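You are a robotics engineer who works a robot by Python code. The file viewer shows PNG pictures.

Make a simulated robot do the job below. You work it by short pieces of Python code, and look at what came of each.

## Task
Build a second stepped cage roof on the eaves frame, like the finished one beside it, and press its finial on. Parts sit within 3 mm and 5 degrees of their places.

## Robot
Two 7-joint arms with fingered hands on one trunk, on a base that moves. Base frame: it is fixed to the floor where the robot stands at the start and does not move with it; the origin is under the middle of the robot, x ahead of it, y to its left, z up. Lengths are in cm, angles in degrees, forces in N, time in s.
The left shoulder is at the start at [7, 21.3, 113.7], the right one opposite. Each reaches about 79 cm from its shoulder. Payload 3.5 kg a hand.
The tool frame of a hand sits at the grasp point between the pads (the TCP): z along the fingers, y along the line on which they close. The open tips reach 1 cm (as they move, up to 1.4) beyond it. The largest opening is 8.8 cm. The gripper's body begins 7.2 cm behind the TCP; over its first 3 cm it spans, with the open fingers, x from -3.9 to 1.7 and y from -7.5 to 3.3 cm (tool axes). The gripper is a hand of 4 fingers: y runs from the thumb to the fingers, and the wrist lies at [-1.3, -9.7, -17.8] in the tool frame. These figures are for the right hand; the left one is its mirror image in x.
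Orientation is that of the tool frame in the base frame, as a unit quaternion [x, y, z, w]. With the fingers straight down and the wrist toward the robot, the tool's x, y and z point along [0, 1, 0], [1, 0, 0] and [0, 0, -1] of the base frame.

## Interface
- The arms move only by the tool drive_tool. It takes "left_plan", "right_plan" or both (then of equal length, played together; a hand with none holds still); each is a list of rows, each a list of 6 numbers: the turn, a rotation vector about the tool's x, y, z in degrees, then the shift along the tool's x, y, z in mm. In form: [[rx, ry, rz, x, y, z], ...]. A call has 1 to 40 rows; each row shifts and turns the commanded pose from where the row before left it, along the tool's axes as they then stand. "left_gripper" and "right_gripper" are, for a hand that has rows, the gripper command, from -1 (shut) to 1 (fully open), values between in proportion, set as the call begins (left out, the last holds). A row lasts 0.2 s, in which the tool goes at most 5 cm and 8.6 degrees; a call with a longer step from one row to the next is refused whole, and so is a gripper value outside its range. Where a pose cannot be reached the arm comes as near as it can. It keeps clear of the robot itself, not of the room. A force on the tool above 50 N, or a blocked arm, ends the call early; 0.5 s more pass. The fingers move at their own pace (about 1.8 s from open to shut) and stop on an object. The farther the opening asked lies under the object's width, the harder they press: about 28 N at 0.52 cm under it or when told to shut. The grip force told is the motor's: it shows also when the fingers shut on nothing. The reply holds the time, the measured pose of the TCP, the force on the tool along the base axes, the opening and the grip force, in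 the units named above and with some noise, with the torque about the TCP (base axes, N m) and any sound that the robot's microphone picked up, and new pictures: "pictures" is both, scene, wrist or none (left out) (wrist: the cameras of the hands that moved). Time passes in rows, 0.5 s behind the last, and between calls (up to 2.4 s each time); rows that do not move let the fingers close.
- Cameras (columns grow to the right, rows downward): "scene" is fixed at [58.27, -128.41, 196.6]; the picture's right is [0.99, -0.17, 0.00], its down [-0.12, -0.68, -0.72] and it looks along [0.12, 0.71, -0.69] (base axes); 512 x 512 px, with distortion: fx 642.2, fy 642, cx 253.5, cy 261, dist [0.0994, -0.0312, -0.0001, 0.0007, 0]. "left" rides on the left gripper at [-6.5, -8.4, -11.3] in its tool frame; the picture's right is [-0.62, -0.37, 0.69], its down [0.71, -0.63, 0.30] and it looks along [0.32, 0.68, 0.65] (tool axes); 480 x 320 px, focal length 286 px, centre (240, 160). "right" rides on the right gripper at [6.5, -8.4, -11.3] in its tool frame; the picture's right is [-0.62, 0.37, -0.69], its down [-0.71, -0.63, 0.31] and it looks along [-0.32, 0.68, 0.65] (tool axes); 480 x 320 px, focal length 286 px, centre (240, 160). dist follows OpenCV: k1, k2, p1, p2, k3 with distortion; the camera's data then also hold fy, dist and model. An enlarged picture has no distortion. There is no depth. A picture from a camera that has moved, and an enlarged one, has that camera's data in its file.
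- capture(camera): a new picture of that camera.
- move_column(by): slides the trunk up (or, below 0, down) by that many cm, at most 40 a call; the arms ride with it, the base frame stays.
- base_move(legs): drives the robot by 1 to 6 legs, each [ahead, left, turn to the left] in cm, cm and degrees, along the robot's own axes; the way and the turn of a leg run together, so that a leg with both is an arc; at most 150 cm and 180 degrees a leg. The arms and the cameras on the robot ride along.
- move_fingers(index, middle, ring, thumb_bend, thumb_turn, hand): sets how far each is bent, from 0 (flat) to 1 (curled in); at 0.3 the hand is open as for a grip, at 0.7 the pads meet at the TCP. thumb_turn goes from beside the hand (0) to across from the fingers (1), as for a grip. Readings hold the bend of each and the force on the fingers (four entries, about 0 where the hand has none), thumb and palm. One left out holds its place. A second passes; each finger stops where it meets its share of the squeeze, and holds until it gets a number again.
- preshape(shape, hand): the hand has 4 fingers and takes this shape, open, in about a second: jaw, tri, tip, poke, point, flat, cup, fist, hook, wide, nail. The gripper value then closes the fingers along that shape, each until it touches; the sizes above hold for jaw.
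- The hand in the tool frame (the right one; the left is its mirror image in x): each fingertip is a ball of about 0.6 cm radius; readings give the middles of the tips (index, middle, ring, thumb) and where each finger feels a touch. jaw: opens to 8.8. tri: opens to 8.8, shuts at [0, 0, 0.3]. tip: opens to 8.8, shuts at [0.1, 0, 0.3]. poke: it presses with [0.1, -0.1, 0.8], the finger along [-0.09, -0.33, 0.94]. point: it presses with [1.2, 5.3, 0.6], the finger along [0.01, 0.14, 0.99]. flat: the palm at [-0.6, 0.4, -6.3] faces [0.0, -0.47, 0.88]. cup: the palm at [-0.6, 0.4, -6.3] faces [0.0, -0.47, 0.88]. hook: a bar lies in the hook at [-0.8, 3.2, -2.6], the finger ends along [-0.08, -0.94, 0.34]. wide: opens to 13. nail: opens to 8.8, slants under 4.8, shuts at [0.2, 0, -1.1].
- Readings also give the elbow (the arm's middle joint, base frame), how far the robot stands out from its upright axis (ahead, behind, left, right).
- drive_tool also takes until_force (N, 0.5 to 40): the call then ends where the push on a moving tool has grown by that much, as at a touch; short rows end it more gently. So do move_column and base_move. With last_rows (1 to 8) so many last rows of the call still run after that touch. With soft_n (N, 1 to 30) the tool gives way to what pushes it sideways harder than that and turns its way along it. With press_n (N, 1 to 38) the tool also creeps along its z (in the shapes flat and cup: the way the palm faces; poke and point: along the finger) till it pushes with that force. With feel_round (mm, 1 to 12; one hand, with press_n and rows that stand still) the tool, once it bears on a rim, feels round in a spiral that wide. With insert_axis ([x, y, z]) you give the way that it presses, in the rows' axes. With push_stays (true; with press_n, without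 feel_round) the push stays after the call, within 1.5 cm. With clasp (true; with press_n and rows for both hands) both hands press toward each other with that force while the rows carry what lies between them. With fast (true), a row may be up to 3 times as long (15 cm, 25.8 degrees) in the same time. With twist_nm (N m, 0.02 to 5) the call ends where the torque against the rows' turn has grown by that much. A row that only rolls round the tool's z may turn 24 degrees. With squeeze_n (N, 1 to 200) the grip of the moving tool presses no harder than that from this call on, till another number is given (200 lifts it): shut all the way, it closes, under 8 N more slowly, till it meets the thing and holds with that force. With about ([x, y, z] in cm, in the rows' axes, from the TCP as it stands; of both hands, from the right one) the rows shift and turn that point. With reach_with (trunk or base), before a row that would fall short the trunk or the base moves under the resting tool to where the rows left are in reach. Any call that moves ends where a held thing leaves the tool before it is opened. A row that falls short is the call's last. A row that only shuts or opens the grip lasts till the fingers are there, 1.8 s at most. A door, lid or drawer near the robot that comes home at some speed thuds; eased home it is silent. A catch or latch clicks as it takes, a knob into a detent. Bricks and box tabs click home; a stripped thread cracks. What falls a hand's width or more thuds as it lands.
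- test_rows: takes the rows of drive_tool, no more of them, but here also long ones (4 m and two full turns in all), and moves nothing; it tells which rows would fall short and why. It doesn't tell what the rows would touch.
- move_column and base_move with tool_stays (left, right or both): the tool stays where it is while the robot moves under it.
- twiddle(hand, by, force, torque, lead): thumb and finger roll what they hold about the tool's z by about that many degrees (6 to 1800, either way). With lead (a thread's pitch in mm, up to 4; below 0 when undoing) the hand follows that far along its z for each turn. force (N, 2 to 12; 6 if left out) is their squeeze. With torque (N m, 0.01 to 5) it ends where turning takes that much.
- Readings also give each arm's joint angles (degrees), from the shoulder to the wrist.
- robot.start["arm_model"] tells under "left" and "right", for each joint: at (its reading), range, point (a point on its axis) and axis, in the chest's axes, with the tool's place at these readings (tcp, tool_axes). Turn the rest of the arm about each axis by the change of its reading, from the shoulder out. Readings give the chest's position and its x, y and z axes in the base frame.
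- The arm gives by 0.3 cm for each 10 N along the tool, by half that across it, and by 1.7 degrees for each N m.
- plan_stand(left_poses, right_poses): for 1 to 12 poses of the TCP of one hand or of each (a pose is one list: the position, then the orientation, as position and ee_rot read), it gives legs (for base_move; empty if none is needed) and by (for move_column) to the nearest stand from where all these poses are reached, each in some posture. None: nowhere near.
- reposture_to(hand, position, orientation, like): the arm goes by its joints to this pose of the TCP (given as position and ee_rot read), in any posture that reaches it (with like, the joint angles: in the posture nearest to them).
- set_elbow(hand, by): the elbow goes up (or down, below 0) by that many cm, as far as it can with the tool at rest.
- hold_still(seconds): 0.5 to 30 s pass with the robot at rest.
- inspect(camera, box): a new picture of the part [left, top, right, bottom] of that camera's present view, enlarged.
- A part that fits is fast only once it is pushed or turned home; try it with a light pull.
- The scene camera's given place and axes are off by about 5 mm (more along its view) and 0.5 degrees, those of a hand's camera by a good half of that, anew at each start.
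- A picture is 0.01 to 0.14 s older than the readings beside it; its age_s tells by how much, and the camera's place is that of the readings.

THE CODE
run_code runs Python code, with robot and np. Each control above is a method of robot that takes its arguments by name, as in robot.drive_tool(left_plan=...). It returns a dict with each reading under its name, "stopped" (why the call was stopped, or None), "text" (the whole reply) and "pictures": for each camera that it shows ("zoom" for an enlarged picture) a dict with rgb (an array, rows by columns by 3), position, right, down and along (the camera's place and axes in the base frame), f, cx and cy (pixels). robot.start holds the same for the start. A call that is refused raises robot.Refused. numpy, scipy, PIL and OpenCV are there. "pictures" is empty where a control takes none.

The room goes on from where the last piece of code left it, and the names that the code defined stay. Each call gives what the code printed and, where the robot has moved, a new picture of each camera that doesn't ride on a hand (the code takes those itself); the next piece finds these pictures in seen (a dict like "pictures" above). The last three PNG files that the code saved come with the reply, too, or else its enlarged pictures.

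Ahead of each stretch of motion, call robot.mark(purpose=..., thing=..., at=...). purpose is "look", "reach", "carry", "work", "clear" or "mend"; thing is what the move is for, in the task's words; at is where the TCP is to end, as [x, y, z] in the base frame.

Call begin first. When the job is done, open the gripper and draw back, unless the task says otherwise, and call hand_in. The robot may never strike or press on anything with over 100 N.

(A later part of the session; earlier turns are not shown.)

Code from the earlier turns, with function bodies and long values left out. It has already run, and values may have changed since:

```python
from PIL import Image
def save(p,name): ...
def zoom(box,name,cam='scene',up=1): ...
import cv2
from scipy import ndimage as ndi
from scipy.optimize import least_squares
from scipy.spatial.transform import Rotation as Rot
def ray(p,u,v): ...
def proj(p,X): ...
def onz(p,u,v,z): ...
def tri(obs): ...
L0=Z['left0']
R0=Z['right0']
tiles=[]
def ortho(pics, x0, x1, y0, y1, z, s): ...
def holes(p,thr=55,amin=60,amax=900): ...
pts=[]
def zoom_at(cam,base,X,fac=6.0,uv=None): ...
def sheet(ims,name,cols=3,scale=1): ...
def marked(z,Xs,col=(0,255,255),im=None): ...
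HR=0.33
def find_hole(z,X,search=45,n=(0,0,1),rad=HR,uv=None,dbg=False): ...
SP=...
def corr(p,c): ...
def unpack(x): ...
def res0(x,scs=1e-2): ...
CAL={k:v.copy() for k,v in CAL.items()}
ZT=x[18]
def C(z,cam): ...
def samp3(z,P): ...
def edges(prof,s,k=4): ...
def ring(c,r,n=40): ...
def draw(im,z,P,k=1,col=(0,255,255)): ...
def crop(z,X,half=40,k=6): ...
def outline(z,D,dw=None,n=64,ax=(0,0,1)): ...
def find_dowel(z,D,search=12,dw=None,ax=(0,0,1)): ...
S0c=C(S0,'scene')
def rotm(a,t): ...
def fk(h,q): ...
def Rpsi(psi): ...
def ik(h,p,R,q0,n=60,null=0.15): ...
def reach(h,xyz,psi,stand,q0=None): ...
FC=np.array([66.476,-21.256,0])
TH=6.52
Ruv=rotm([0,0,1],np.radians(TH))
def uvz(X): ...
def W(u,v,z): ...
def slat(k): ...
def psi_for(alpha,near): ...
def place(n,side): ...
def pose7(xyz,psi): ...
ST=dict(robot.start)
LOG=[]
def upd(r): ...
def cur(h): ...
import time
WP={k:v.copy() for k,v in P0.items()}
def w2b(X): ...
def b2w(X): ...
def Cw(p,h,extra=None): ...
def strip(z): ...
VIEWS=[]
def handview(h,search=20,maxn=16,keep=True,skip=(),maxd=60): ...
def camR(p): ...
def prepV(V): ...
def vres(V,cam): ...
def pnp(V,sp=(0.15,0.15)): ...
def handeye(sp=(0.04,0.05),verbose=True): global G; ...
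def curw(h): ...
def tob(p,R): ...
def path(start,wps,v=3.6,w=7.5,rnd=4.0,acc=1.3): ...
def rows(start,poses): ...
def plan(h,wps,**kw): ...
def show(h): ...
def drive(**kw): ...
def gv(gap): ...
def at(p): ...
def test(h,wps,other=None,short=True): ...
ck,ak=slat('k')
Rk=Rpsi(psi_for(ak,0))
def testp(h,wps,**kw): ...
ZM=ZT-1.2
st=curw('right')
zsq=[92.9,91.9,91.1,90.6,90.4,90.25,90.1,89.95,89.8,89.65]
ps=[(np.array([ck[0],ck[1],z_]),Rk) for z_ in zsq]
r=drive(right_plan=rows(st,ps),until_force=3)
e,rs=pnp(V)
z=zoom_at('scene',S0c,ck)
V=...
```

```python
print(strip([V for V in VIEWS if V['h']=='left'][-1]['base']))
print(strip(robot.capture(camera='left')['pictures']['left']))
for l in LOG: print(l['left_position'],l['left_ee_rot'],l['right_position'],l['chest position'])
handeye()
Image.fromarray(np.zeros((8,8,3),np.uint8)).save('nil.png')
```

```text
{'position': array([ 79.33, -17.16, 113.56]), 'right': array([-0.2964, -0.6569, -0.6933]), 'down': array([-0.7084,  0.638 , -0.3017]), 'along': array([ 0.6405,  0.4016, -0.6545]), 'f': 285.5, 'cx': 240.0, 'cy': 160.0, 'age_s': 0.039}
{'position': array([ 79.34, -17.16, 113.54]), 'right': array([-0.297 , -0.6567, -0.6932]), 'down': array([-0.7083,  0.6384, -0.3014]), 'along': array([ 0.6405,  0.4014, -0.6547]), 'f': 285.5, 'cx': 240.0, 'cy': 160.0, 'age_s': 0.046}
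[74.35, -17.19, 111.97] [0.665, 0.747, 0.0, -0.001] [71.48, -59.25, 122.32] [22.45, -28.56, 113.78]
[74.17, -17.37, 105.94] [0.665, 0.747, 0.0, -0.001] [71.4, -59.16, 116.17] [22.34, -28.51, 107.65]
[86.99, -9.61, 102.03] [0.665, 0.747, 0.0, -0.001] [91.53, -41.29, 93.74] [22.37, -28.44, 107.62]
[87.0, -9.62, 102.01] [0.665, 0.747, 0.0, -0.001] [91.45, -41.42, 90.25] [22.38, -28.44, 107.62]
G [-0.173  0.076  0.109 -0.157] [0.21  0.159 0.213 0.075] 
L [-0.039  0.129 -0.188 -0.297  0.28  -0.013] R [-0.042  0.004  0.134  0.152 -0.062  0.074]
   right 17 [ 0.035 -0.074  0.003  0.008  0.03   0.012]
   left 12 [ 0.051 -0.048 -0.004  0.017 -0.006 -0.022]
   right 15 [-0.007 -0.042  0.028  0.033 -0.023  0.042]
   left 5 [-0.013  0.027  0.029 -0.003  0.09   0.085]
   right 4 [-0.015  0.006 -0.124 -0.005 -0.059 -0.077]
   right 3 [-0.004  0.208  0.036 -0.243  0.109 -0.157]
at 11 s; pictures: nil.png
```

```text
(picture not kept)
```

```python
robot.mark(purpose='reach',thing='longest slat of the cage roof',at=at([ck[0],ck[1],ZM+1.15]))
r=drive(right_plan=[[0,0,0,1.2,1.0,-2.2],[0]*6,[0]*6,[0]*6,[0]*6],right_gripper=-1)
show('right'); print(ST['right_fingertips'],ST.get('right_touch'))
def handpic(h):
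    base=robot.capture(camera=h)['pictures'][h]; im=np.zeros((1280,1920,3),np.uint8)
    for j in range(4):
        for i in range(4):
            z=robot.inspect(camera=h,box=[120*i,80*j,120*i+120,80*j+80])['pictures']['zoom']
            im[320*j:320*j+320,480*i:480*i+480]=z['rgb']
            if i==0 and j==0: q=dict(z)
    q['rgb']=im; q['h']=h; return q
t0=time.time(); HP=handpic('right'); print(time.time()-t0,strip(HP))
Image.fromarray(HP['rgb']).resize((1440,960),Image.LANCZOS).save('right1.png')
```

```text
right t 12.3 uvz [ 22.92 -22.66  90.3 ] psi 11.12 tilt [ 0.1  -0.23] F [-0.5, 0.1, 0.5] T [-0.02, 0.0, 0.03] gap 0.75 grip 25.1 ff [1.0, 0.6, 0.5, 0.0, 2.4, 0.1] 
   q [122.3, -14.1, -31.9, 70.7, -33.5, -10.8, 21.0] stop: None
[[0.5, 0.8, 0.41], [-0.88, 0.87, 0.4], [-2.3, 0.78, 0.18], [0.04, -1.59, 0.26]] [[0.51, 0.31, 0.32], [-0.86, 0.31, 0.5], [-2.28, 0.23, 0.05], [-0.08, -1.14, 0.24]]
5.793226718902588 {'position': array([ 82.12, -36.34, 101.73]), 'right': array([ 0.4773, -0.535 ,  0.6971]), 'down': array([-0.4814, -0.8228, -0.3019]), 'along': array([ 0.7351, -0.1915, -0.6504]), 'f': 1142.1, 'cx': 960.0, 'cy': 640.0, 'age_s': 0.048, 'h': 'right'}
at 12 s; pictures: scene, right1.png
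```

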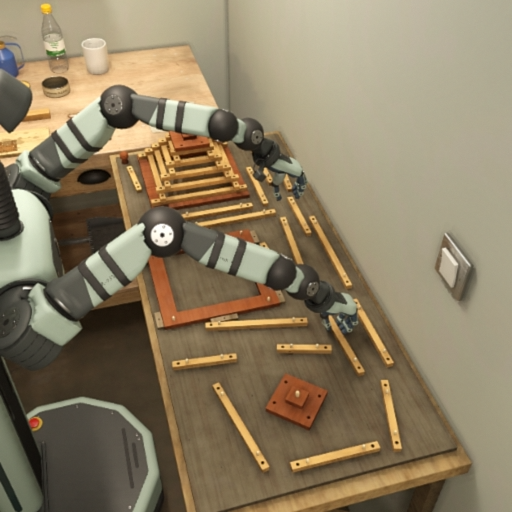

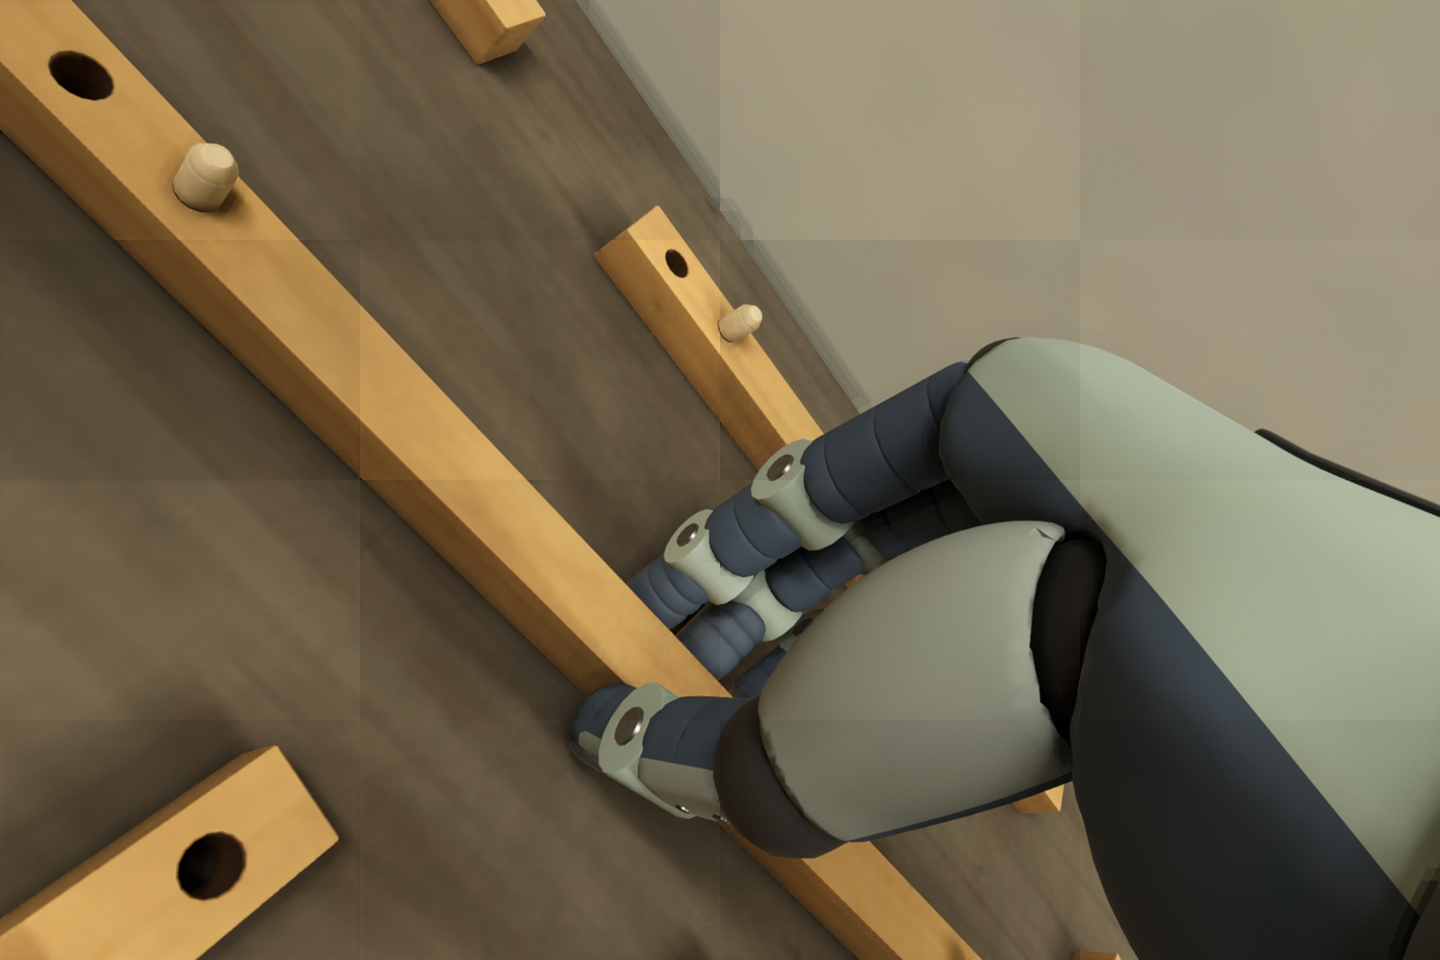

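```python
def box_edges(c,hf,bottom=False):
    c=np.array(c,float); a,b,h=hf; E=[]
    for s in(-1,1):
        E.append((c+[-a,s*b,h],c+[a,s*b,h],'top')); E.append((c+[s*a,-b,h],c+[s*a,b,h],'top'))
        if bottom: E.append((c+[-a,s*b,-h],c+[a,s*b,-h],'bot')); E.append((c+[s*a,-b,-h],c+[s*a,b,-h],'bot'))
    return E
def mkslat(k,p,ang):
    L=SP[k]/2; hf=(L+1.2,0.7,0.6)
    return dict(name=k,p=np.array(p,float),R=rotm([0,0,1],np.radians(ang)),boxes=[((0,0,-.6),hf)]+[((s*(L-1.8),0,.5),(.36,.36,.5)) for s in(-1,1)],
                edges=box_edges((0,0,-.6),hf,True),holes=np.array([[-L,0,0],[L,0,0]]),dowels=np.array([[-L+1.8,0,0],[L-1.8,0,0]]))
def mkframe(o=13.1,i=9.6):
    w=(o-i)/2;m=(o+i)/2
    bx=[((s*m,0,-.6),(w,o,.6)) for s in(-1,1)]+[((0,s*m,-.6),(o,w,.6)) for s in(-1,1)]+[((a*10.8,b*11.7,.5),(.36,.36,.5)) for a in(-1,1) for b in(-1,1)]
    return dict(name='frame',p=FC+[0,0,ZT],R=Ruv.copy(),boxes=bx,edges=box_edges((0,0,-.6),(o,o,.6))+box_edges((0,0,-.6),(i,i,.6)),holes=np.zeros((0,3)),dowels=np.array([[a*10.8,b*11.7,0] for a in(-1,1) for b in(-1,1)]))
def tw(B,P): return np.asarray(P)@B['R'].T+B['p']
def occluded(cam,P,bodies):
    P=np.atleast_2d(P); d=cam-P; d=d/np.linalg.norm(d,axis=1)[:,None]; O=P+0.04*d; occ=np.zeros(len(P),bool)
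    for B in bodies:
        o=(O-B['p'])@B['R']; dd=d@B['R']; dd=np.where(abs(dd)<1e-9,1e-9,dd)
        for c,hf in B['boxes']:
            hf=np.array(hf)-0.005; t1=(c-hf-o)/dd; t2=(c+hf-o)/dd
            tn=np.minimum(t1,t2).max(1); tf=np.maximum(t1,t2).min(1); occ|=(tf>np.maximum(tn,0))
    return occ
def edge_samples(B,bottom,step=0.35):
    P=[];T=[]
    for a,b,kind in B['edges']:
        if kind=='bot' and not bottom: continue
        L=np.linalg.norm(b-a); n=max(2,int((L-0.4)/step)+1); t=np.linspace(0.22/L,1-0.22/L,n)
        P.append(a+np.outer(t,b-a)); T.append(np.tile((b-a)/L,(n,1)))
    return np.vstack(P),np.vstack(T)
def find_edges(z,B,bodies,S,bottom):
    P,T=edge_samples(B,bottom); Pw=tw(B,P); Tw=T@B['R'].T; h,w=z['rgb'].shape[:2]
    ok=(Pw-z['position'])@z['along']>3; P,Pw,Tw=P[ok],Pw[ok],Tw[ok]
    if not len(P): return None
    uv=proj(z,Pw); ok=(uv[:,0]>S+3)&(uv[:,0]<w-S-3)&(uv[:,1]>S+3)&(uv[:,1]<h-S-3); P,Pw,Tw,uv=P[ok],Pw[ok],Tw[ok],uv[ok]
    if not len(P): return None
    others=[b for b in bodies if b is not B]
    vd=Pw-z['position']; nn=np.cross(vd,Tw); nn/=np.linalg.norm(nn,axis=1)[:,None]; vd/=np.linalg.norm(vd,axis=1)[:,None]
    ok=~occluded(z['position'],Pw,bodies)
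    for s in(-1,1): ok&=~occluded(z['position'],Pw+s*0.15*nn-0.4*vd,others)
    P,Pw,Tw,uv=P[ok],Pw[ok],Tw[ok],uv[ok]
    if not len(P): return None
    t=proj(z,Pw+0.01*Tw)-uv; t/=np.linalg.norm(t,axis=1)[:,None]; n=np.c_[-t[:,1],t[:,0]]
    s=np.arange(-S-5,S+5.01,0.5); Q=uv[:,None,None]+s[None,:,None,None]*n[:,None,None]+np.array([-3,-1.5,0,1.5,3.])[None,None,:,None]*t[:,None,None]-0.5
    I=cv2.remap(z['rgb'],Q[...,0].reshape(len(P),-1).astype(np.float32),Q[...,1].reshape(len(P),-1).astype(np.float32),cv2.INTER_LINEAR,borderMode=cv2.BORDER_REPLICATE).astype(float).reshape(len(P),len(s),5,3).mean(2)
    g=np.linalg.norm(ndi.gaussian_filter1d(I,2.0,axis=1,order=1),axis=2)*2
    sc=np.minimum(g,14+0.1*g)*np.exp(-0.5*(s/(S*0.8))**2); pk=(g>=np.roll(g,1,1))&(g>np.roll(g,-1,1))&(abs(s)<=S); sc=np.where(pk,sc,0)
    k=sc.argmax(1); i=np.arange(len(P)); k=np.clip(k,8,len(s)-9)
    a,b,c=g[i,k-1],g[i,k],g[i,k+1]; off=s[k]+0.5*np.clip(0.5*(a-c)/np.minimum(a-2*b+c,-1e-6),-1,1)
    wood=lambda c:(c[:,0]>1.75*c[:,2])&(c[:,0]>55)
    ca,cb=I[i,k-8],I[i,k+8]; handc=lambda c:(c[:,2]>c[:,0]*0.98)|(c[:,1]>c[:,0]*1.0)
    ok=(sc[i,k]>0)&(b>3.0)&(wood(ca)|wood(cb))&~handc(ca)&~handc(cb)
    return dict(P=P[ok],uv=(uv+off[:,None]*n)[ok],n=n[ok],off=off[ok])
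def scenepics(centre,nx=2,ny=2):
    u,v=proj(S0c,centre)[0]; out=[]
    for j in range(ny):
        for i in range(nx):
            l=int(np.clip(round(u-42.5+(i-(nx-1)/2)*72),0,427)); t=int(np.clip(round(v-42.5+(j-(ny-1)/2)*72),0,427))
            out.append(Cw(robot.inspect(camera='scene',box=[l,t,l+85,t+85])['pictures']['zoom'],'scene'))
    return out
# frame outline from the start tiles
T0=[Cw(t,'scene') for t in tiles]
for axis in (0,1):
    for sgn in(-1,1):
        res=[]
        for z in T0:
            s=np.arange(8,14.5,0.01)*sgn; t=np.arange(4,6,0.1)
            Pq=np.zeros((len(s),len(t),3)); Pq[...,axis]=s[:,None]; Pq[...,1-axis]=t[None]; Pq[...,2]=ZT; Pq=Pq@Ruv.T+FC
            uv=proj(z,Pq.reshape(-1,3))
            if uv.min()>2 and uv.max()<510: res.append(edges(samp3(z,Pq).mean(1),s,4))
        print(axis,sgn,res[:1])
Image.fromarray(np.zeros((8,8,3),np.uint8)).save('nil.png')
```

```text
0 -1 [[(-13.18, 8.7), (-13.09, 17.6), (-9.72, 12.5), (-9.33, 1.4)]]
0 1 [[(9.38, 7.5), (9.72, 13.3), (13.08, 8.4), (14.42, 7.7)]]
1 -1 [[(-14.15, 1.7), (-14.06, 1.9), (-13.12, 11.8), (-9.76, 4.4)]]
1 1 [[(8.19, 1.9), (8.42, 2.3), (9.69, 9.1), (13.04, 3.7)]]
at 12 s; pictures: nil.png
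```

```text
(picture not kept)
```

```python
BOD={'frame':mkframe(13.1,9.7)}
for k in SP: c_,a_=slat(k); BOD[k]=mkslat(k,c_,a_)
# nominal mount (given camera data -> TCP)
MNT={'right':(np.array([6.55,-8.38,-11.38]),Rot.from_rotvec(np.radians([-45.03,43.68,128.43])).as_matrix()),'left':(np.array([-6.52,-8.48,-11.42]),Rot.from_rotvec(np.radians([-45.03,-43.66,-128.43])).as_matrix())}
def tcp_from_cam(camw,h):
    """TCP pose in the world from a true (corrected) camera pose"""
    c=CAL[h]; Rg=Rot.from_rotvec(np.radians(c[3:6])).as_matrix().T@camR(camw); pg=camw['position']-Rg.T@c[:3]
    Rt=Rg.T@MNT[h][1].T; return pg-Rt@MNT[h][0],Rt
def moved(B,d):
    q=dict(B); q['p']=B['p']+d[:3]; q['R']=Rot.from_rotvec(np.radians(d[3:6])).as_matrix()@B['R']; return q
def fit(hp,sp,name,stages=(30,14,6,3),prior=(0.5,2.0),camprior=(0.12,0.15),near=24,verbose=True,hs=1.0):
    """pose of body `name` and of the hand camera, from hand picture hp (or None) and scene pictures sp"""
    B0=BOD[name] if name else None; x=np.zeros(12)
    cam0=Cw(hp,hp['h']) if hp is not None else None
    ref=B0['p'] if name else cam0['position']+15*cam0['along']
    stat=[b for n,b in BOD.items() if n!=name and np.linalg.norm(b['p']-ref)<near+12]
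    for S in stages:
        B=moved(B0,x[:6]) if name else None; bodies=stat+([B] if name else []); EO=[];HO=[]
        pics=([('h',corr(cam0,x[6:]))] if hp is not None else [])+[('s',z) for z in sp]
        for kind,z in pics:
            Sz=S if kind=='h' else max(2.5,S*0.4)
            for b in bodies:
                own=b is B
                if kind=='s' and not own: continue
                if not b.get('track',True) and not own: continue
                e=find_edges(z,b,bodies,Sz if own else min(Sz,16),own and kind=='h')
                if e is not None and len(e['P']):
                    if not own: e['P']=tw(b,e['P'])
                    EO.append((kind,z,own,e,b['name']))
                for Hh in b['holes']:
                    X=tw(b,Hh); u,v=proj(z,X)[0]; hh,ww=z['rgb'].shape[:2]
                    if (X-z['position'])@z['along']<3 or not(8<u<ww-8 and 8<v<hh-8) or np.linalg.norm(X-ref)>near+12: continue
                    if occluded(z['position'],X+0.2*np.array([[0,0,0],[1,0,0],[-1,0,0],[0,1,0],[0,-1,0]])@b['R'].T,[o for o in bodies if o is not b]).any(): continue
                    if S<=6 and any(hk[0]==(kind,id(z) if kind=='s' else 0,b['name'],tuple(Hh)) for hk in HOprev):
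                        HO+= [hk for hk in HOprev if hk[0]==(kind,id(z) if kind=='s' else 0,b['name'],tuple(Hh))]; continue
                    d=find_hole_fast(z,X,int(max(6,Sz*1.3)),b['R'][:,2])
                    if d and d['inl']>=36 and 0.29<d['r']<0.37: HO.append(((kind,id(z) if kind=='s' else 0,b['name'],tuple(Hh)),kind,z,own,Hh if own else X,d['uv']))
        HOprev=HO
        def f(x,split=False):
            B=moved(B0,x[:6]) if name else None; cam=corr(cam0,x[6:]) if hp is not None else None; r=[]
            for kind,z,own,e,nm in EO:
                r.append(((proj(cam if kind=='h' else z,tw(B,e['P']) if own else e['P'])-e['uv'])*e['n']).sum(1)/(max(1.0,S/6)*(hs if kind=='h' else 0.8)))
            for key,kind,z,own,X,uv in HO:
                r.append(np.tile((proj(cam if kind=='h' else z,tw(B,X) if own else X)[0]-uv)/(max(1.0,S/6)*(hs if kind=='h' else 0.5)),6))
            if split: return r
            return np.concatenate(r+[x[:3]/prior[0],x[3:6]/prior[1],x[6:9]/camprior[0],x[9:]/camprior[1]])
        s=least_squares(f,x,loss='soft_l1' if S>14 else 'cauchy',f_scale=1.0,max_nfev=30,x_scale=np.array([1,1,1,5,5,5]*2)*0.1); x=s.x
    rs=f(x,True); sd=np.sqrt(np.diag(np.linalg.inv(s.jac.T@s.jac)))
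    out=dict(B=moved(B0,x[:6]) if name else None,x=x,sd=sd,EO=EO,HO=HO,rs=rs,sp=sp,name=name)
    if hp is not None: out['cam']=corr(cam0,x[6:]); out['tcp']=tcp_from_cam(out['cam'],hp['h'])
    if verbose:
        print(' edges',' '.join('%s:%s %d/%d'%(e[0],e[4],(abs(r)<1.5).sum(),len(r)) for e,r in zip(EO,rs)))
        print(' holes',' '.join('%s:%s %.1f'%(k[1],k[0][2],np.linalg.norm(r[:2])*(hs if k[1]=='h' else 0.5)) for k,r in zip(HO,rs[len(EO):])))
        print(' body d',x[:6].round(2),'sd',sd[:6].round(3),'| cam d',x[6:].round(2),'sd',sd[6:].round(2))
    return out
def find_hole_fast(z,X,search,n):
    u,v=proj(z,X)[0]; m=int(search+1.6*HR*z['f']/((X-z['position'])@z['along'])*1.4+6); h,w=z['rgb'].shape[:2]
    l,t=int(max(0,u-m)),int(max(0,v-m)); q=dict(z); q['rgb']=z['rgb'][t:int(min(h,v+m)),l:int(min(w,u+m))]; q['cx']=z['cx']-l; q['cy']=z['cy']-t
    d=find_hole(q,X,search=search,n=n)
    if d: d['uv']=d['uv']+[l,t]
    return d
def overlay(F,name='fit',scale=0.6):
    ims=[]
    for kind,z in ([('h',F['cam'])] if 'cam' in F else [])+[('s',z) for z in F['sp']]:
        im=np.ascontiguousarray(z['rgb']).copy(); k=3 if kind=='h' else 1
        for e,r in zip(F['EO'],F['rs']):
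            if e[0]==kind and (kind=='h' or e[1] is z):
                for uv,rr in zip(e[3]['uv'],r): cv2.circle(im,(int(uv[0]),int(uv[1])),k,((0,255,0) if e[2] else (0,200,255)) if abs(rr)<1.5 else (255,0,255),-1)
        for hh in F['HO']:
            if hh[1]==kind and (kind=='h' or hh[2] is z): cv2.drawMarker(im,(int(hh[5][0]),int(hh[5][1])),(255,255,255),cv2.MARKER_CROSS,5*k,1)
        ims.append(im)
    top=cv2.resize(ims[0],None,fx=scale,fy=scale,interpolation=cv2.INTER_AREA) if 'cam' in F else None
    rest=ims[1:] if 'cam' in F else ims
    if top is None: return sheet(rest,name,cols=2)
    if rest:
        s=top.shape[0]//2; cols=(len(rest)+1)//2; S=np.zeros((top.shape[0],s*cols,3),np.uint8)
        for i,im in enumerate(rest): S[i%2*s:i%2*s+s,i//2*s:i//2*s+s]=cv2.resize(im,(s,s),interpolation=cv2.INTER_AREA)
        top=np.hstack([top,S])
    Image.fromarray(top).save(name+'.png')
def inhand(F):
    p,R=F['tcp']; B=F['B']; return R.T@(B['p']-p),R.T@B['R']
def desc_inhand(F):
    t,Rr=inhand(F); ex=Rr[:,0]*np.sign(Rr[0,0]); print(' in hand: pos',t.round(2),'yaw %.2f pitch %.2f roll %.2f'%(np.degrees(ex[1]),np.degrees(ex[2]),np.degrees(Rr[1,2])))
t0=time.time(); SPX=scenepics(BOD['k']['p'],1,2); F=fit(HP,SPX,'k',stages=(60,30,14,6,3)); print(time.time()-t0); desc_inhand(F); print(uvz(F['tcp'][0]),F['B']['p'],F['B']['R'].round(4)); overlay(F)
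```

```text
edges h:h 3/5 h:m 16/16 h:l 39/39 h:k 61/74 s:k 0/1 s:k 25/38
 holes h:m 0.2 h:l 0.3
 body d [ 3.000e-02  1.300e-01 -1.060e+00  5.730e+00 -5.472e+01 -1.050e+00] sd [0.045 0.061 0.075 0.538 1.066 0.093] | cam d [ 0.13 -0.22 -0.1   0.42  0.33  0.03] sd [0.03 0.03 0.01 0.1  0.09 0.05]
3.5437328815460205
 in hand: pos [ 0.08 -0.02  1.12] yaw 3.10 pitch 3.24 roll -46.93
[ 22.94825803 -22.63775086  90.44111783] [ 91.80433621 -41.07621019  89.32435647] [[ 0.1366  0.5621 -0.8157]
 [-0.9887  0.1283 -0.0772]
 [ 0.0612  0.8171  0.5733]]
at 12 s; pictures: fit.png
```

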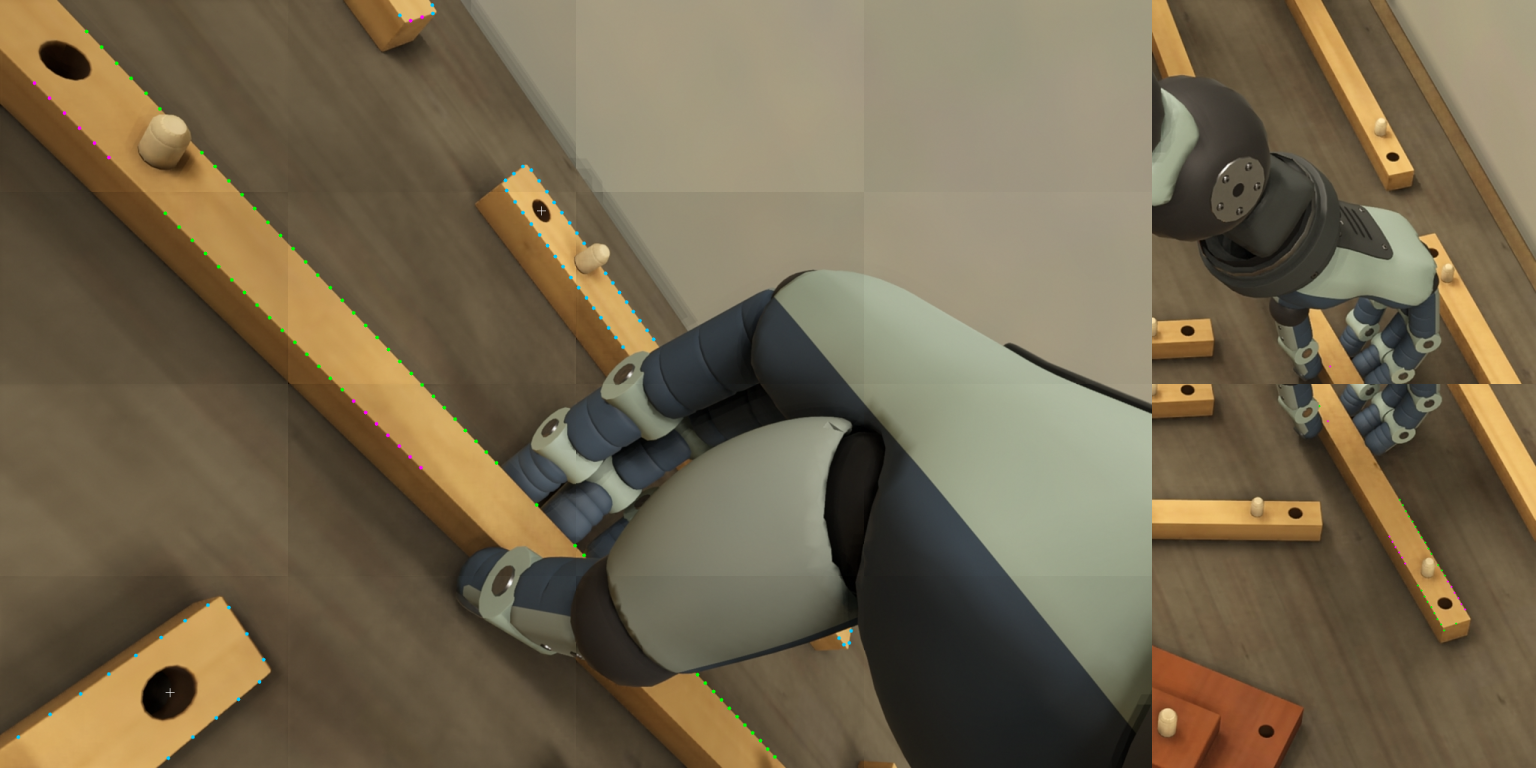

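```python
def irls(f,x,pri,mode,n=8):
    for it in range(n):
        r=f(x)
        if len(r)==0: return x,pri
        J=np.array([(f(x+1e-4*e)-r)/1e-4 for e in np.eye(len(x))]).T
        w=1/np.sqrt(1+r*r) if (mode=='l1' or it<2) else 1/(1+r*r)
        A=(J*w[:,None]).T@J+np.diag(1/pri**2); dx=-np.linalg.solve(A,(J*w[:,None]).T@r+x/pri**2); x=x+dx
        if abs(dx).max()<2e-4 and it>2: break
    return x,np.sqrt(np.diag(np.linalg.inv(A)))
def fit(hp,sp,name,hsearch=70,stages=(14,6,3),prior=(0.3,1.0),camprior=(0.12,0.15),near=22,verbose=True):
    B0=BOD[name] if name else None; x=np.zeros(12)
    cam0=Cw(hp,hp['h']) if hp is not None else None
    ref=B0['p'] if name else cam0['position']+15*cam0['along']
    stat=[b for n,b in BOD.items() if n!=name and np.linalg.norm(b['p']-ref)<near+12]
    pri=np.array([prior[0]]*3+[prior[1]]*3+[camprior[0]]*3+[camprior[1]]*3); HD={}
    for S in (None,)+tuple(stages):
        B=moved(B0,x[:6]) if name else None; bodies=stat+([B] if name else []); EO=[]
        pics=([('h',corr(cam0,x[6:]))] if hp is not None else [])+[('s',z) for z in sp]
        for iz,(kind,z) in enumerate(pics):
            for b in bodies:
                own=b is B
                if not own and (kind=='s' or not b.get('track',True)): continue
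                if S:
                    e=find_edges(z,b,bodies,S if kind=='h' else max(2.5,S*0.35),own and kind=='h' and S<10)
                    if e is not None and len(e['P']):
                        if not own: e['P']=tw(b,e['P'])
                        EO.append((kind,z,own,e,b['name']))
                if S is not None and S!=stages[1]: continue
                for ih,Hh in enumerate(b['holes']):
                    key=(kind,iz,b['name'],ih); X=tw(b,Hh); u,v=proj(z,X)[0]; hh,ww=z['rgb'].shape[:2]
                    if key in HD and np.linalg.norm(HD[key][5]-[u,v])<4: continue
                    HD.pop(key,None)
                    if (X-z['position'])@z['along']<3 or not(6<u<ww-6 and 6<v<hh-6) or np.linalg.norm(X-ref)>near+12: continue
                    if occluded(z['position'],X+0.2*np.array([[0,0,0],[1,0,0],[-1,0,0],[0,1,0],[0,-1,0]])@b['R'].T,[o for o in bodies if o is not b]).any(): continue
                    sr=8 if S else (20 if not own else hsearch if kind=='h' else int(hsearch*0.35))
                    d=find_hole_fast(z,X,sr,b['R'][:,2])
                    if d and d['inl']>=36 and 0.29<d['r']<0.37: HD[key]=(key,kind,z,own,Hh if own else X,d['uv'])
        HO=list(HD.values()); k=max(1.0,(S or 12)/6)
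        def f(x,split=False):
            B=moved(B0,x[:6]) if name else None; cam=corr(cam0,x[6:]) if hp is not None else None; r=[]
            for kind,z,own,e,nm in EO:
                r.append(((proj(cam if kind=='h' else z,tw(B,e['P']) if own else e['P'])-e['uv'])*e['n']).sum(1)/(k*(1.0 if kind=='h' else 0.8)))
            for key,kind,z,own,X,uv in HO:
                r.append(np.tile((proj(cam if kind=='h' else z,tw(B,X) if own else X)[0]-uv)/(k*(1.0 if kind=='h' else 0.5)),8))
            return r if split else np.concatenate(r+[np.zeros(0)])
        x,sd=irls(f,x,pri if S else pri*np.r_[1,1,0.3,0.3,0.3,1,np.ones(6)],'l1' if (S is None or S>10) else 'c')
    rs=f(x,True)
    out=dict(B=moved(B0,x[:6]) if name else None,x=x,sd=sd,EO=EO,HO=HO,rs=rs,sp=sp,name=name)
    if hp is not None: out['cam']=corr(cam0,x[6:]); out['tcp']=tcp_from_cam(out['cam'],hp['h']); out['hp']=strip(hp)
    if verbose:
        print(' edges',' '.join('%s:%s %d/%d'%(e[0],e[4],(abs(r)<1.5).sum(),len(r)) for e,r in zip(EO,rs)),'| holes',' '.join('%s:%s%d %.1f'%(k[1],k[0][2],k[0][3],np.linalg.norm(r[:2])*(1 if k[1]=='h' else 0.5)) for k,r in zip(HO,rs[len(EO):])))
        print(' body d',x[:6].round(2),'sd',sd[:6].round(3),'| cam d',x[6:].round(2),'sd',sd[6:].round(2))
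    return out
np.set_printoptions(suppress=True,linewidth=200)
t0=time.time(); F=fit(HP,SPX,'k',hsearch=90); print(time.time()-t0); desc_inhand(F); print(uvz(F['tcp'][0]),F['B']['p'],F['B']['R'].round(4)); overlay(F)
```

```text
edges h:h 5/5 h:m 13/16 h:l 36/39 h:k 133/134 s:k 8/10 s:k 69/69 | holes h:m1 0.4 h:l0 0.9 h:k0 0.2 s:k1 0.1
 body d [-0.5  -0.01 -0.18  0.06 -0.81 -0.49] sd [0.008 0.01  0.018 0.056 0.15  0.029] | cam d [ 0.06 -0.13 -0.06  0.17  0.12 -0.11] sd [0.02 0.02 0.01 0.07 0.07 0.03]
0.37488770484924316
 in hand: pos [ 0.06 -0.6   0.18] yaw 0.63 pitch -0.10 roll -0.82
[ 22.96039615 -22.65331952  90.38689538] [ 91.26478972 -41.21558453  90.20423715] [[ 0.1795  0.9836 -0.0142]
 [-0.9837  0.1795 -0.001 ]
 [ 0.0016  0.0142  0.9999]]
at 12 s; pictures: fit.png
```

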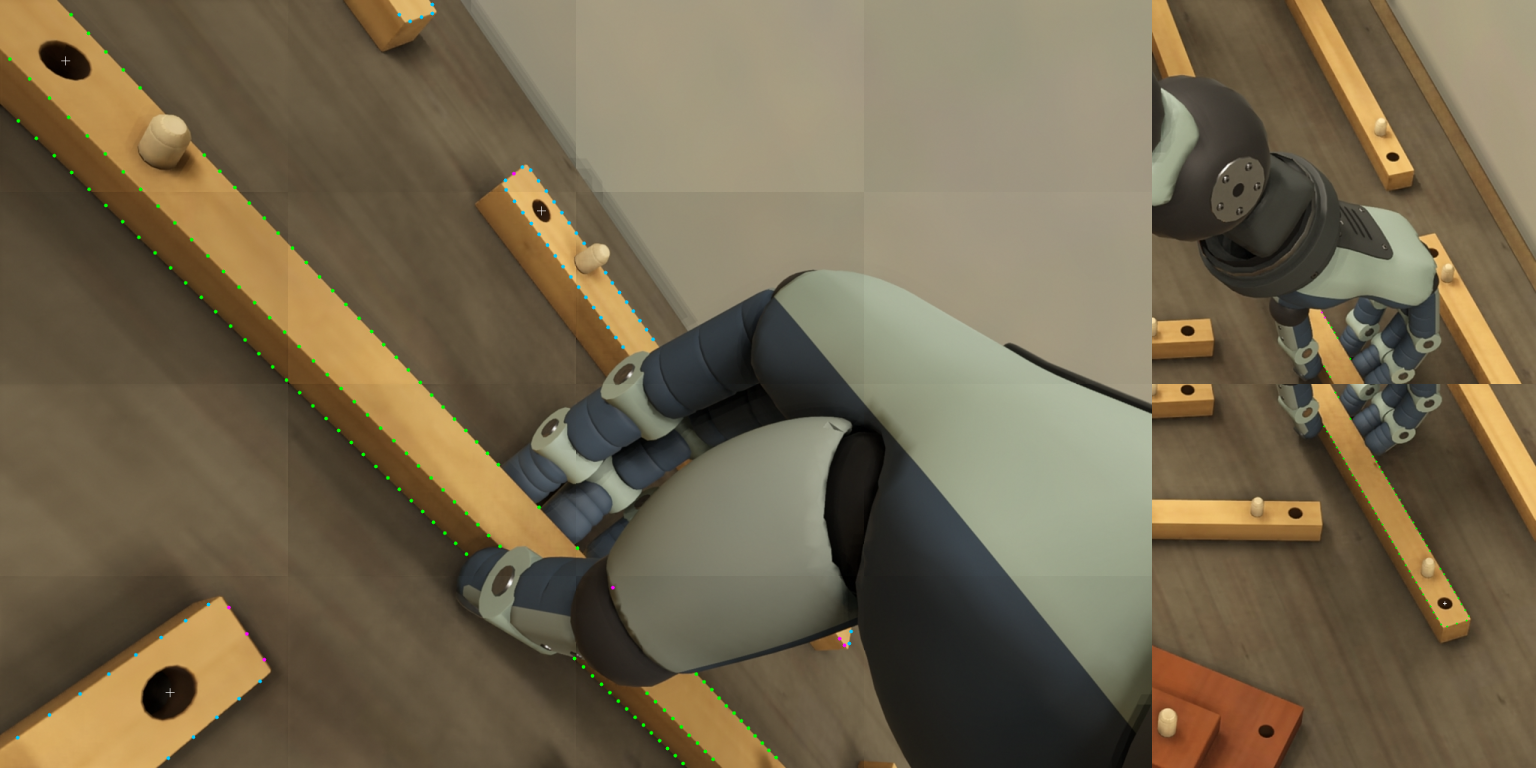

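```python
mo={1:(36,33),2:(21,32),3:(18,31),4:(16,30),5:(15,28),6:(14,27),7:(12,25),8:(9,24)}
ob=[]
for n,(a,b) in mo.items():
    hs_=(23.4-1.8*(n-1))/2; off=hs_-0.9
    for s,i in((-1,a),(1,b)):
        t,u,v=pts[i]['obs'][0]; ob.append((n,(s*hs_,-off) if n%2 else (s*off,-hs_),Cw(t,'scene'),np.array([u+.5,v+.5])))
for i,(s1,s2) in ((6,(-1,-1)),(23,(1,-1)),(1,(-1,1)),(22,(1,1))):
    t,u,v=pts[i]['obs'][0]; ob.append((10,(s1*2.7,s2*3.6),Cw(t,'scene'),np.array([u+.5,v+.5])))
def fm(x):
    R=rotm([0,0,1],np.radians(x[2])); return np.concatenate([proj(z,R@[*uv_,0]+[x[0],x[1],ZT+n*x[3]])[0]-uv for n,uv_,z,uv in ob])
s=least_squares(fm,[65.5,18.5,6,1.2]); print(s.x,np.abs(s.fun).max(),uvz([*s.x[:2],0])); MC=np.array([*s.x[:2],0]); MTH=s.x[2]
# section from the close picture
cam=F['cam']; B=F['B']
for nm,B in (('k',F['B']),('m',BOD['m']),('l',BOD['l'])):
    L=SP[nm]/2
    for x0_ in ((-8,-4) if nm=='k' else (L-1.5,L+0.5) if nm=='m' else (-L-.5,-L+.8),):
        t=np.arange(*x0_,0.05); s_=np.arange(-2.5,1.5,0.005)
        Pq=np.zeros((len(s_),len(t),3)); Pq[...,0]=t[None]; Pq[...,1]=s_[:,None]
        print(nm,'across',edges(samp3(cam,tw(B,Pq)).mean(1),s_,4))
        Pq[...,1]=-0.7; Pq[...,2]=s_[:,None]; print('   down',edges(samp3(cam,tw(B,Pq)).mean(1),s_,4))
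B=BOD['m'];s_=np.arange(0.4,2,0.005);t=np.arange(-.4,.4,.05);Pq=np.zeros((len(s_),len(t),3)); Pq[...,1]=t[None]; Pq[...,0]=s_[:,None]+9.9; print('end',edges(samp3(cam,tw(B,Pq)).mean(1),s_,2))
```

```text
[66.0641207  18.69710367  6.5004135   1.21033531] 0.15204567965128035 [ 4.12746069 39.74146708  0.        ]
k across [(-1.39, 1.9), (-1.35, 6.1), (-0.7, 15.0), (0.7, 19.2)]
   down [(-1.26, 1.0), (-1.2, 3.6), (-1.1, 0.6), (-0.0, 9.7)]
m across [(-0.69, 17.7), (0.325, 4.7), (0.695, 19.7), (0.835, 8.4)]
   down [(-1.8, 0.6), (-1.765, 0.6), (-1.735, 0.6), (-0.035, 5.6)]
l across [(-0.705, 10.1), (-0.3, 5.4), (0.28, 4.5), (0.705, 10.9)]
   down [(-0.0, 12.6), (0.3, 7.1), (0.715, 6.1), (0.99, 16.0)]
end [(1.185, 27.4), (1.3, 2.2)]
at 12 s; pictures: none, as the robot has not moved
```

```python
def refit_dims(F,onmat=True):
    B0=BOD[F['name']]; cam0=Cw(F['hp'],F['hp']['h'])
    def adj(b,P,y):
        P=P.copy(); L=SP[b['name']]/2+1.2
        side=abs(abs(P[:,1])-0.7)<1e-6; end=abs(abs(P[:,0])-L)<1e-6; bot=P[:,2]<-1
        P[side,1]+=np.sign(P[side,1])*y[0]; P[end,0]+=np.sign(P[end,0])*y[1]; P[bot,2]-=y[2]; return P
    def f(x):
        B=moved(B0,x[:6]); cam=corr(cam0,x[6:12]); r=[]
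        for kind,z,own,e,nm in F['EO']:
            b=B if own else BOD[nm]; P=e['P'] if own else (e['P']-b['p'])@b['R']
            r.append(((proj(cam if kind=='h' else z,tw(b,adj(b,P,x[12:15] if kind=='h' else x[15:18])))-e['uv'])*e['n']).sum(1))
        for key,kind,z,own,X,uv in F['HO']: r.append(np.tile((proj(cam if kind=='h' else z,tw(B,X) if own else X)[0]-uv)/(1 if kind=='h' else .5),8))
        return np.concatenate(r)
    pri=np.array([.5,.5,1e-3 if onmat else .5,1e-2 if onmat else 1,1e-2 if onmat else 1,1]+[.15]*6+[.05]*6)
    x,sd=irls(f,np.r_[F['x'],np.zeros(6)],pri,'c',15); r=f(x); print(x.round(3),'\n',sd.round(3),np.median(abs(r)),np.mean(abs(r)<1))
refit_dims(F); refit_dims(F,False)
```

```text
[-0.598 -0.126 -0.     0.001  0.    -0.293  0.036 -0.121 -0.058  0.097  0.041 -0.033 -0.007 -0.014 -0.055 -0.005 -0.01   0.   ] 
 [0.003 0.006 0.001 0.01  0.01  0.02  0.013 0.015 0.006 0.05  0.038 0.022 0.001 0.004 0.005 0.004 0.021 0.05 ] 0.08453346639521442 0.9970326409495549
[-0.583 -0.106 -0.028  0.029 -0.077 -0.315  0.045 -0.123 -0.061  0.11   0.07  -0.05  -0.006 -0.015 -0.049 -0.005 -0.012  0.   ] 
 [0.016 0.02  0.032 0.069 0.407 0.041 0.021 0.021 0.009 0.069 0.062 0.028 0.002 0.004 0.015 0.005 0.021 0.05 ] 0.07059746289377286 0.9970326409495549
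at 12 s; pictures: none, as the robot has not moved
```

```python
PITCH=1.21; BOT=1.19
def mkslat(k,p,ang):
    L=SP[k]/2; hf=(L+1.187,0.693,BOT/2)
    return dict(name=k,p=np.array(p,float),R=rotm([0,0,1],np.radians(ang)),boxes=[((0,0,-BOT/2),hf)]+[((s*(L-1.8),0,.5),(.36,.36,.5)) for s in(-1,1)],
                edges=box_edges((0,0,-BOT/2),hf,True),holes=np.array([[-L,0,0],[L,0,0]]),dowels=np.array([[-L+1.8,0,0],[L-1.8,0,0]]))
for k in SP: c_,a_=slat(k); BOD[k]=mkslat(k,c_,a_)
BOD['frame']=mkframe(13.095,9.705)
BOD['k']=moved(BOD['k'],np.array([-0.598,-0.126,0,0,0,-0.293]))
F=fit(HP,SPX,'k',prior=(0.01,0.05)); desc_inhand(F); BOD['k']=F['B']
for s_ in '01': WP.pop('k'+s_)
HELD={'right':('k',)+inhand(F)}
def target(n,side,name):
    """pose of slat `name` seated in layer n; body x kept near its present way"""
    p=np.r_[place(n,side),ZT+n*PITCH]; return p,TH+(90 if n%2 else 0)
def tcp_for(h,p,ang,psi_near):
    nm,t,Rr=HELD[h]; best=None
    for a in(ang,ang+180):
        R=rotm([0,0,1],np.radians(a))@Rr.T; d=np.trace(R.T@Rpsi(psi_near))
        if best is None or d>best[0]: best=(d,p-R@t,R)
    return best[1],best[2]
def predict(h):
    nm,t,Rr=HELD[h]; p,R=curw(h); BOD[nm]=dict(BOD[nm],p=p+R@t,R=R@Rr)
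tp,ta=target(1,-1,'k'); hp_,hR=tcp_for('right',tp+[0,0,2.0],ta,TH); print(uvz(hp_),hR.round(3))
p0,R0_=curw('right')
wps=[(p0+[0,0,6],R0_),(hp_+[0,0,3],hR),(hp_,hR)]
print(testp('right',wps+[(hp_-[0,0,2.2],hR)]))
```

```text
edges h:h 5/5 h:m 16/16 h:l 38/38 h:k 112/129 s:k 10/10 s:k 69/69 | holes h:m1 0.1 h:l0 0.5 h:k0 0.4 s:k1 0.1
 body d [ 0.01  0.01 -0.    0.06 -0.04 -0.01] sd [0.004 0.006 0.008 0.034 0.048 0.019] | cam d [ 0.07 -0.15 -0.07  0.2   0.14 -0.03] sd [0.01 0.01 0.01 0.05 0.04 0.02]
 in hand: pos [-0.04 -0.7   0.02] yaw 0.48 pitch -0.30 roll -0.13
[-10.09897049   0.04417901  93.61302518] [[-0.122  0.993 -0.002]
 [ 0.993  0.122 -0.005]
 [-0.005 -0.002 -1.   ]]
(17, 'every row is in reach')
at 12 s; pictures: scene
```

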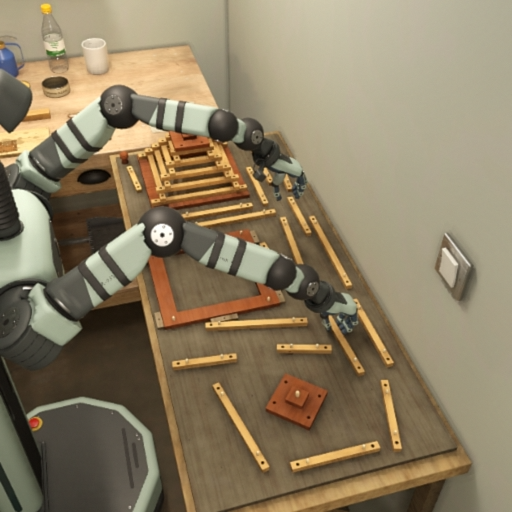

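```python
robot.mark(purpose='carry',thing='first slat of layer 1',at=at(hp_-[0,0,2.0]))
r=drive(right_plan=plan('right',wps,v=3.2)+[[0]*6]); show('right'); print(ST['right_fingertips'],ST.get('right_touch'))
def err(B,n,side):
    tp,ta=target(n,side,B['name']); Hs=tw(B,B['holes']-[0,0,1.2]); e=np.array([np.cos(np.radians(ta)),np.sin(np.radians(ta)),0]); L=SP[B['name']]/2
    Hs=Hs[np.argsort(Hs@e)]; E=(Hs-np.array([tp-L*e,tp+L*e])+[0,0,1.2])@Ruv
    print(' hole errors mm (u,v,z): -end',(10*E[0]).round(2),'+end',(10*E[1]).round(2),'roll %.2f'%np.degrees(np.arcsin(B['R'][2,1]))); return E
def measure(h,n,side,pic=True,**kw):
    predict(h); nm=HELD[h][0]; hp=handpic(h); B=BOD[nm]
    sp=[Cw(zoom_at('scene',S0c,X),'scene') for X in tw(B,B['holes']*0.7)]
    F=fit(hp,sp,nm,**kw); F['hpic']=hp; BOD[nm]=F['B']; HELD[h]=(nm,)+inhand(F); desc_inhand(F); F['E']=err(F['B'],n,side)
    if pic: overlay(F)
    return F
F=measure('right',1,-1)
```

```text
right t 18.3 uvz [-10.13   0.14  93.64] psi 6.80 tilt [-0.15 -0.17] F [0.3, 0.4, -0.1] T [-0.03, -0.01, -0.02] gap 0.53 grip 28.3 ff [15.1, 9.1, 4.0, 0.0, 28.1, 0.1] 
   q [146.9, -4.8, 74.4, 131.6, 64.1, -3.9, 44.4] stop: None
[[0.51, 0.76, 0.25], [-0.67, 0.71, 0.24], [-2.24, 0.7, 0.01], [-0.12, -1.33, 0.18]] [[0.52, 0.41, 0.28], [-0.69, 0.41, 0.23], [-2.31, 0.46, 0.18], [-0.08, -1.0, 0.25]]
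 edges h:frame 198/199 h:i 76/76 h:m 14/14 h:j 75/75 h:o 1/1 h:k 11/20 s:k 18/33 s:k 59/83 | holes h:i1 0.1 h:m0 0.8 h:j0 0.3 h:j1 0.2 s:k1 0.6
 body d [ 0.21 -0.27 -0.47 -0.13 -0.01 -0.91] sd [0.008 0.021 0.017 0.155 0.557 0.05 ] | cam d [-0.08 -0.12 -0.03  0.14  0.05  0.1 ] sd [0.01 0.01 0.   0.01 0.02 0.01]
 in hand: pos [-0.34 -0.58  0.55] yaw 1.54 pitch -0.18 roll -0.26
 hole errors mm (u,v,z): -end [-0.83 -1.92 15.58] +end [ 3.68 -1.97 15.64] roll -0.05
at 18 s; pictures: scene, fit.png
```

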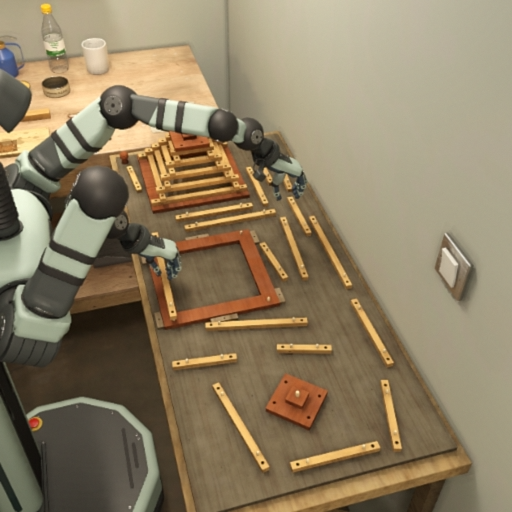

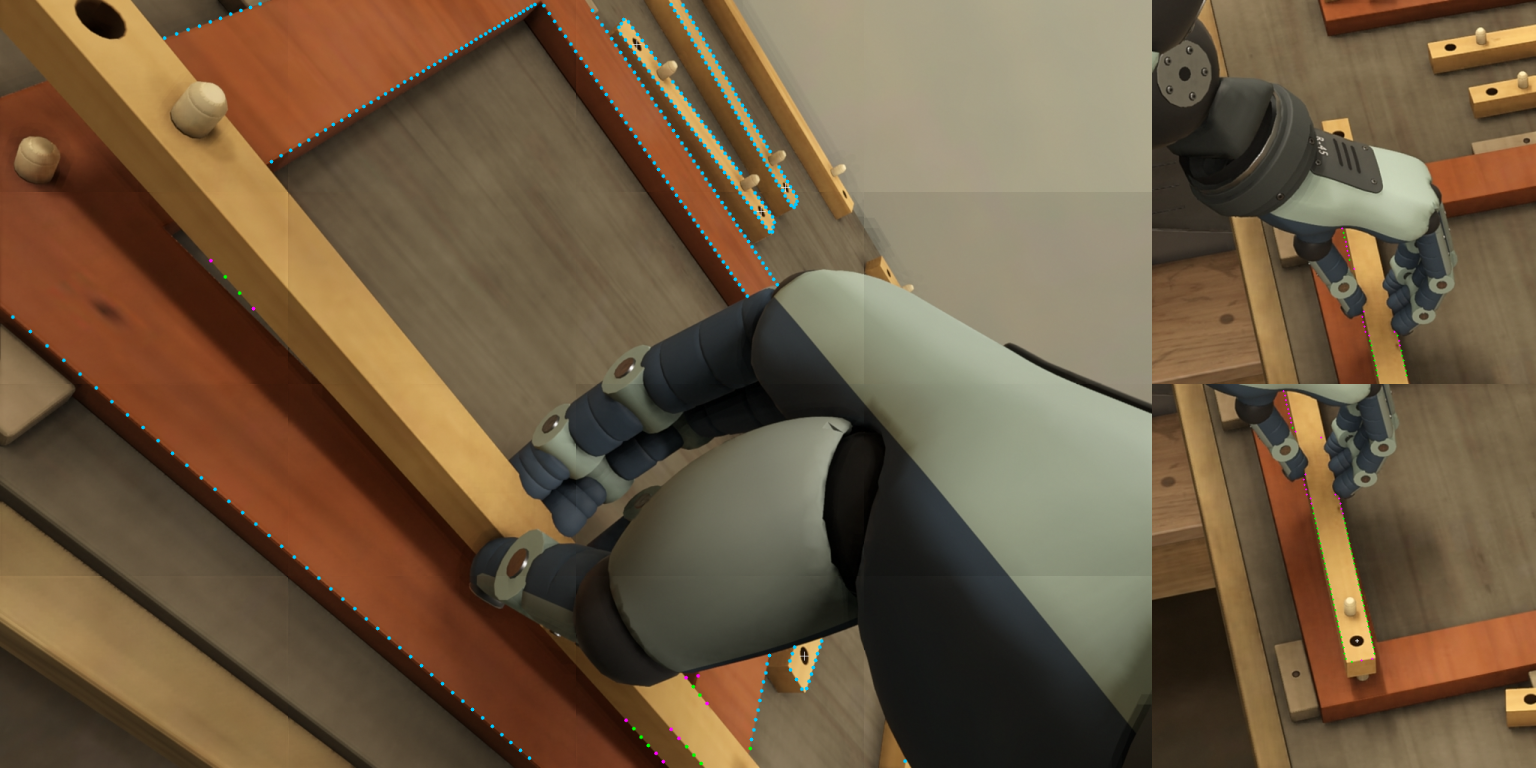

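```python
def ih(t,yaw=0,flip=-1):
    return np.array(t,float),rotm([0,0,1],np.radians(yaw))@np.diag([flip,-flip,-1.])
print(HELD['right'][2].round(2))
HELD['right']=('k',)+ih([0,-0.3,0.0],2.0)
predict('right'); F2=fit(F['hpic'],F['sp'],'k',hsearch=120,prior=(0.3,2.0)); desc_inhand(F2); err(F2['B'],1,-1); overlay(F2); F2['hpic']=F['hpic']
refit_dims(F2,False) if False else None
```

```text
[[-1.   -0.03 -0.  ]
 [-0.03  1.   -0.  ]
 [ 0.   -0.   -1.  ]]
 edges h:frame 208/209 h:i 76/76 h:m 14/14 h:j 75/75 h:o 1/1 h:k 134/134 s:k 49/49 s:k 84/84 | holes h:i1 0.1 h:m0 0.8 h:j0 0.3 h:j1 0.2 h:k0 0.6 s:k1 0.0
 body d [-0.19 -0.05  0.05  4.52  1.73  0.56] sd [0.003 0.006 0.007 0.031 0.126 0.019] | cam d [-0.07 -0.12 -0.03  0.14  0.07  0.1 ] sd [0.01 0.01 0.   0.01 0.02 0.01]
 in hand: pos [-0.02 -0.54  0.01] yaw 1.63 pitch -4.64 roll 1.04
 hole errors mm (u,v,z): -end [-0.95  2.5  11.83] +end [ 3.96  1.73 30.19] roll -1.48
at 18 s; pictures: fit.png
```

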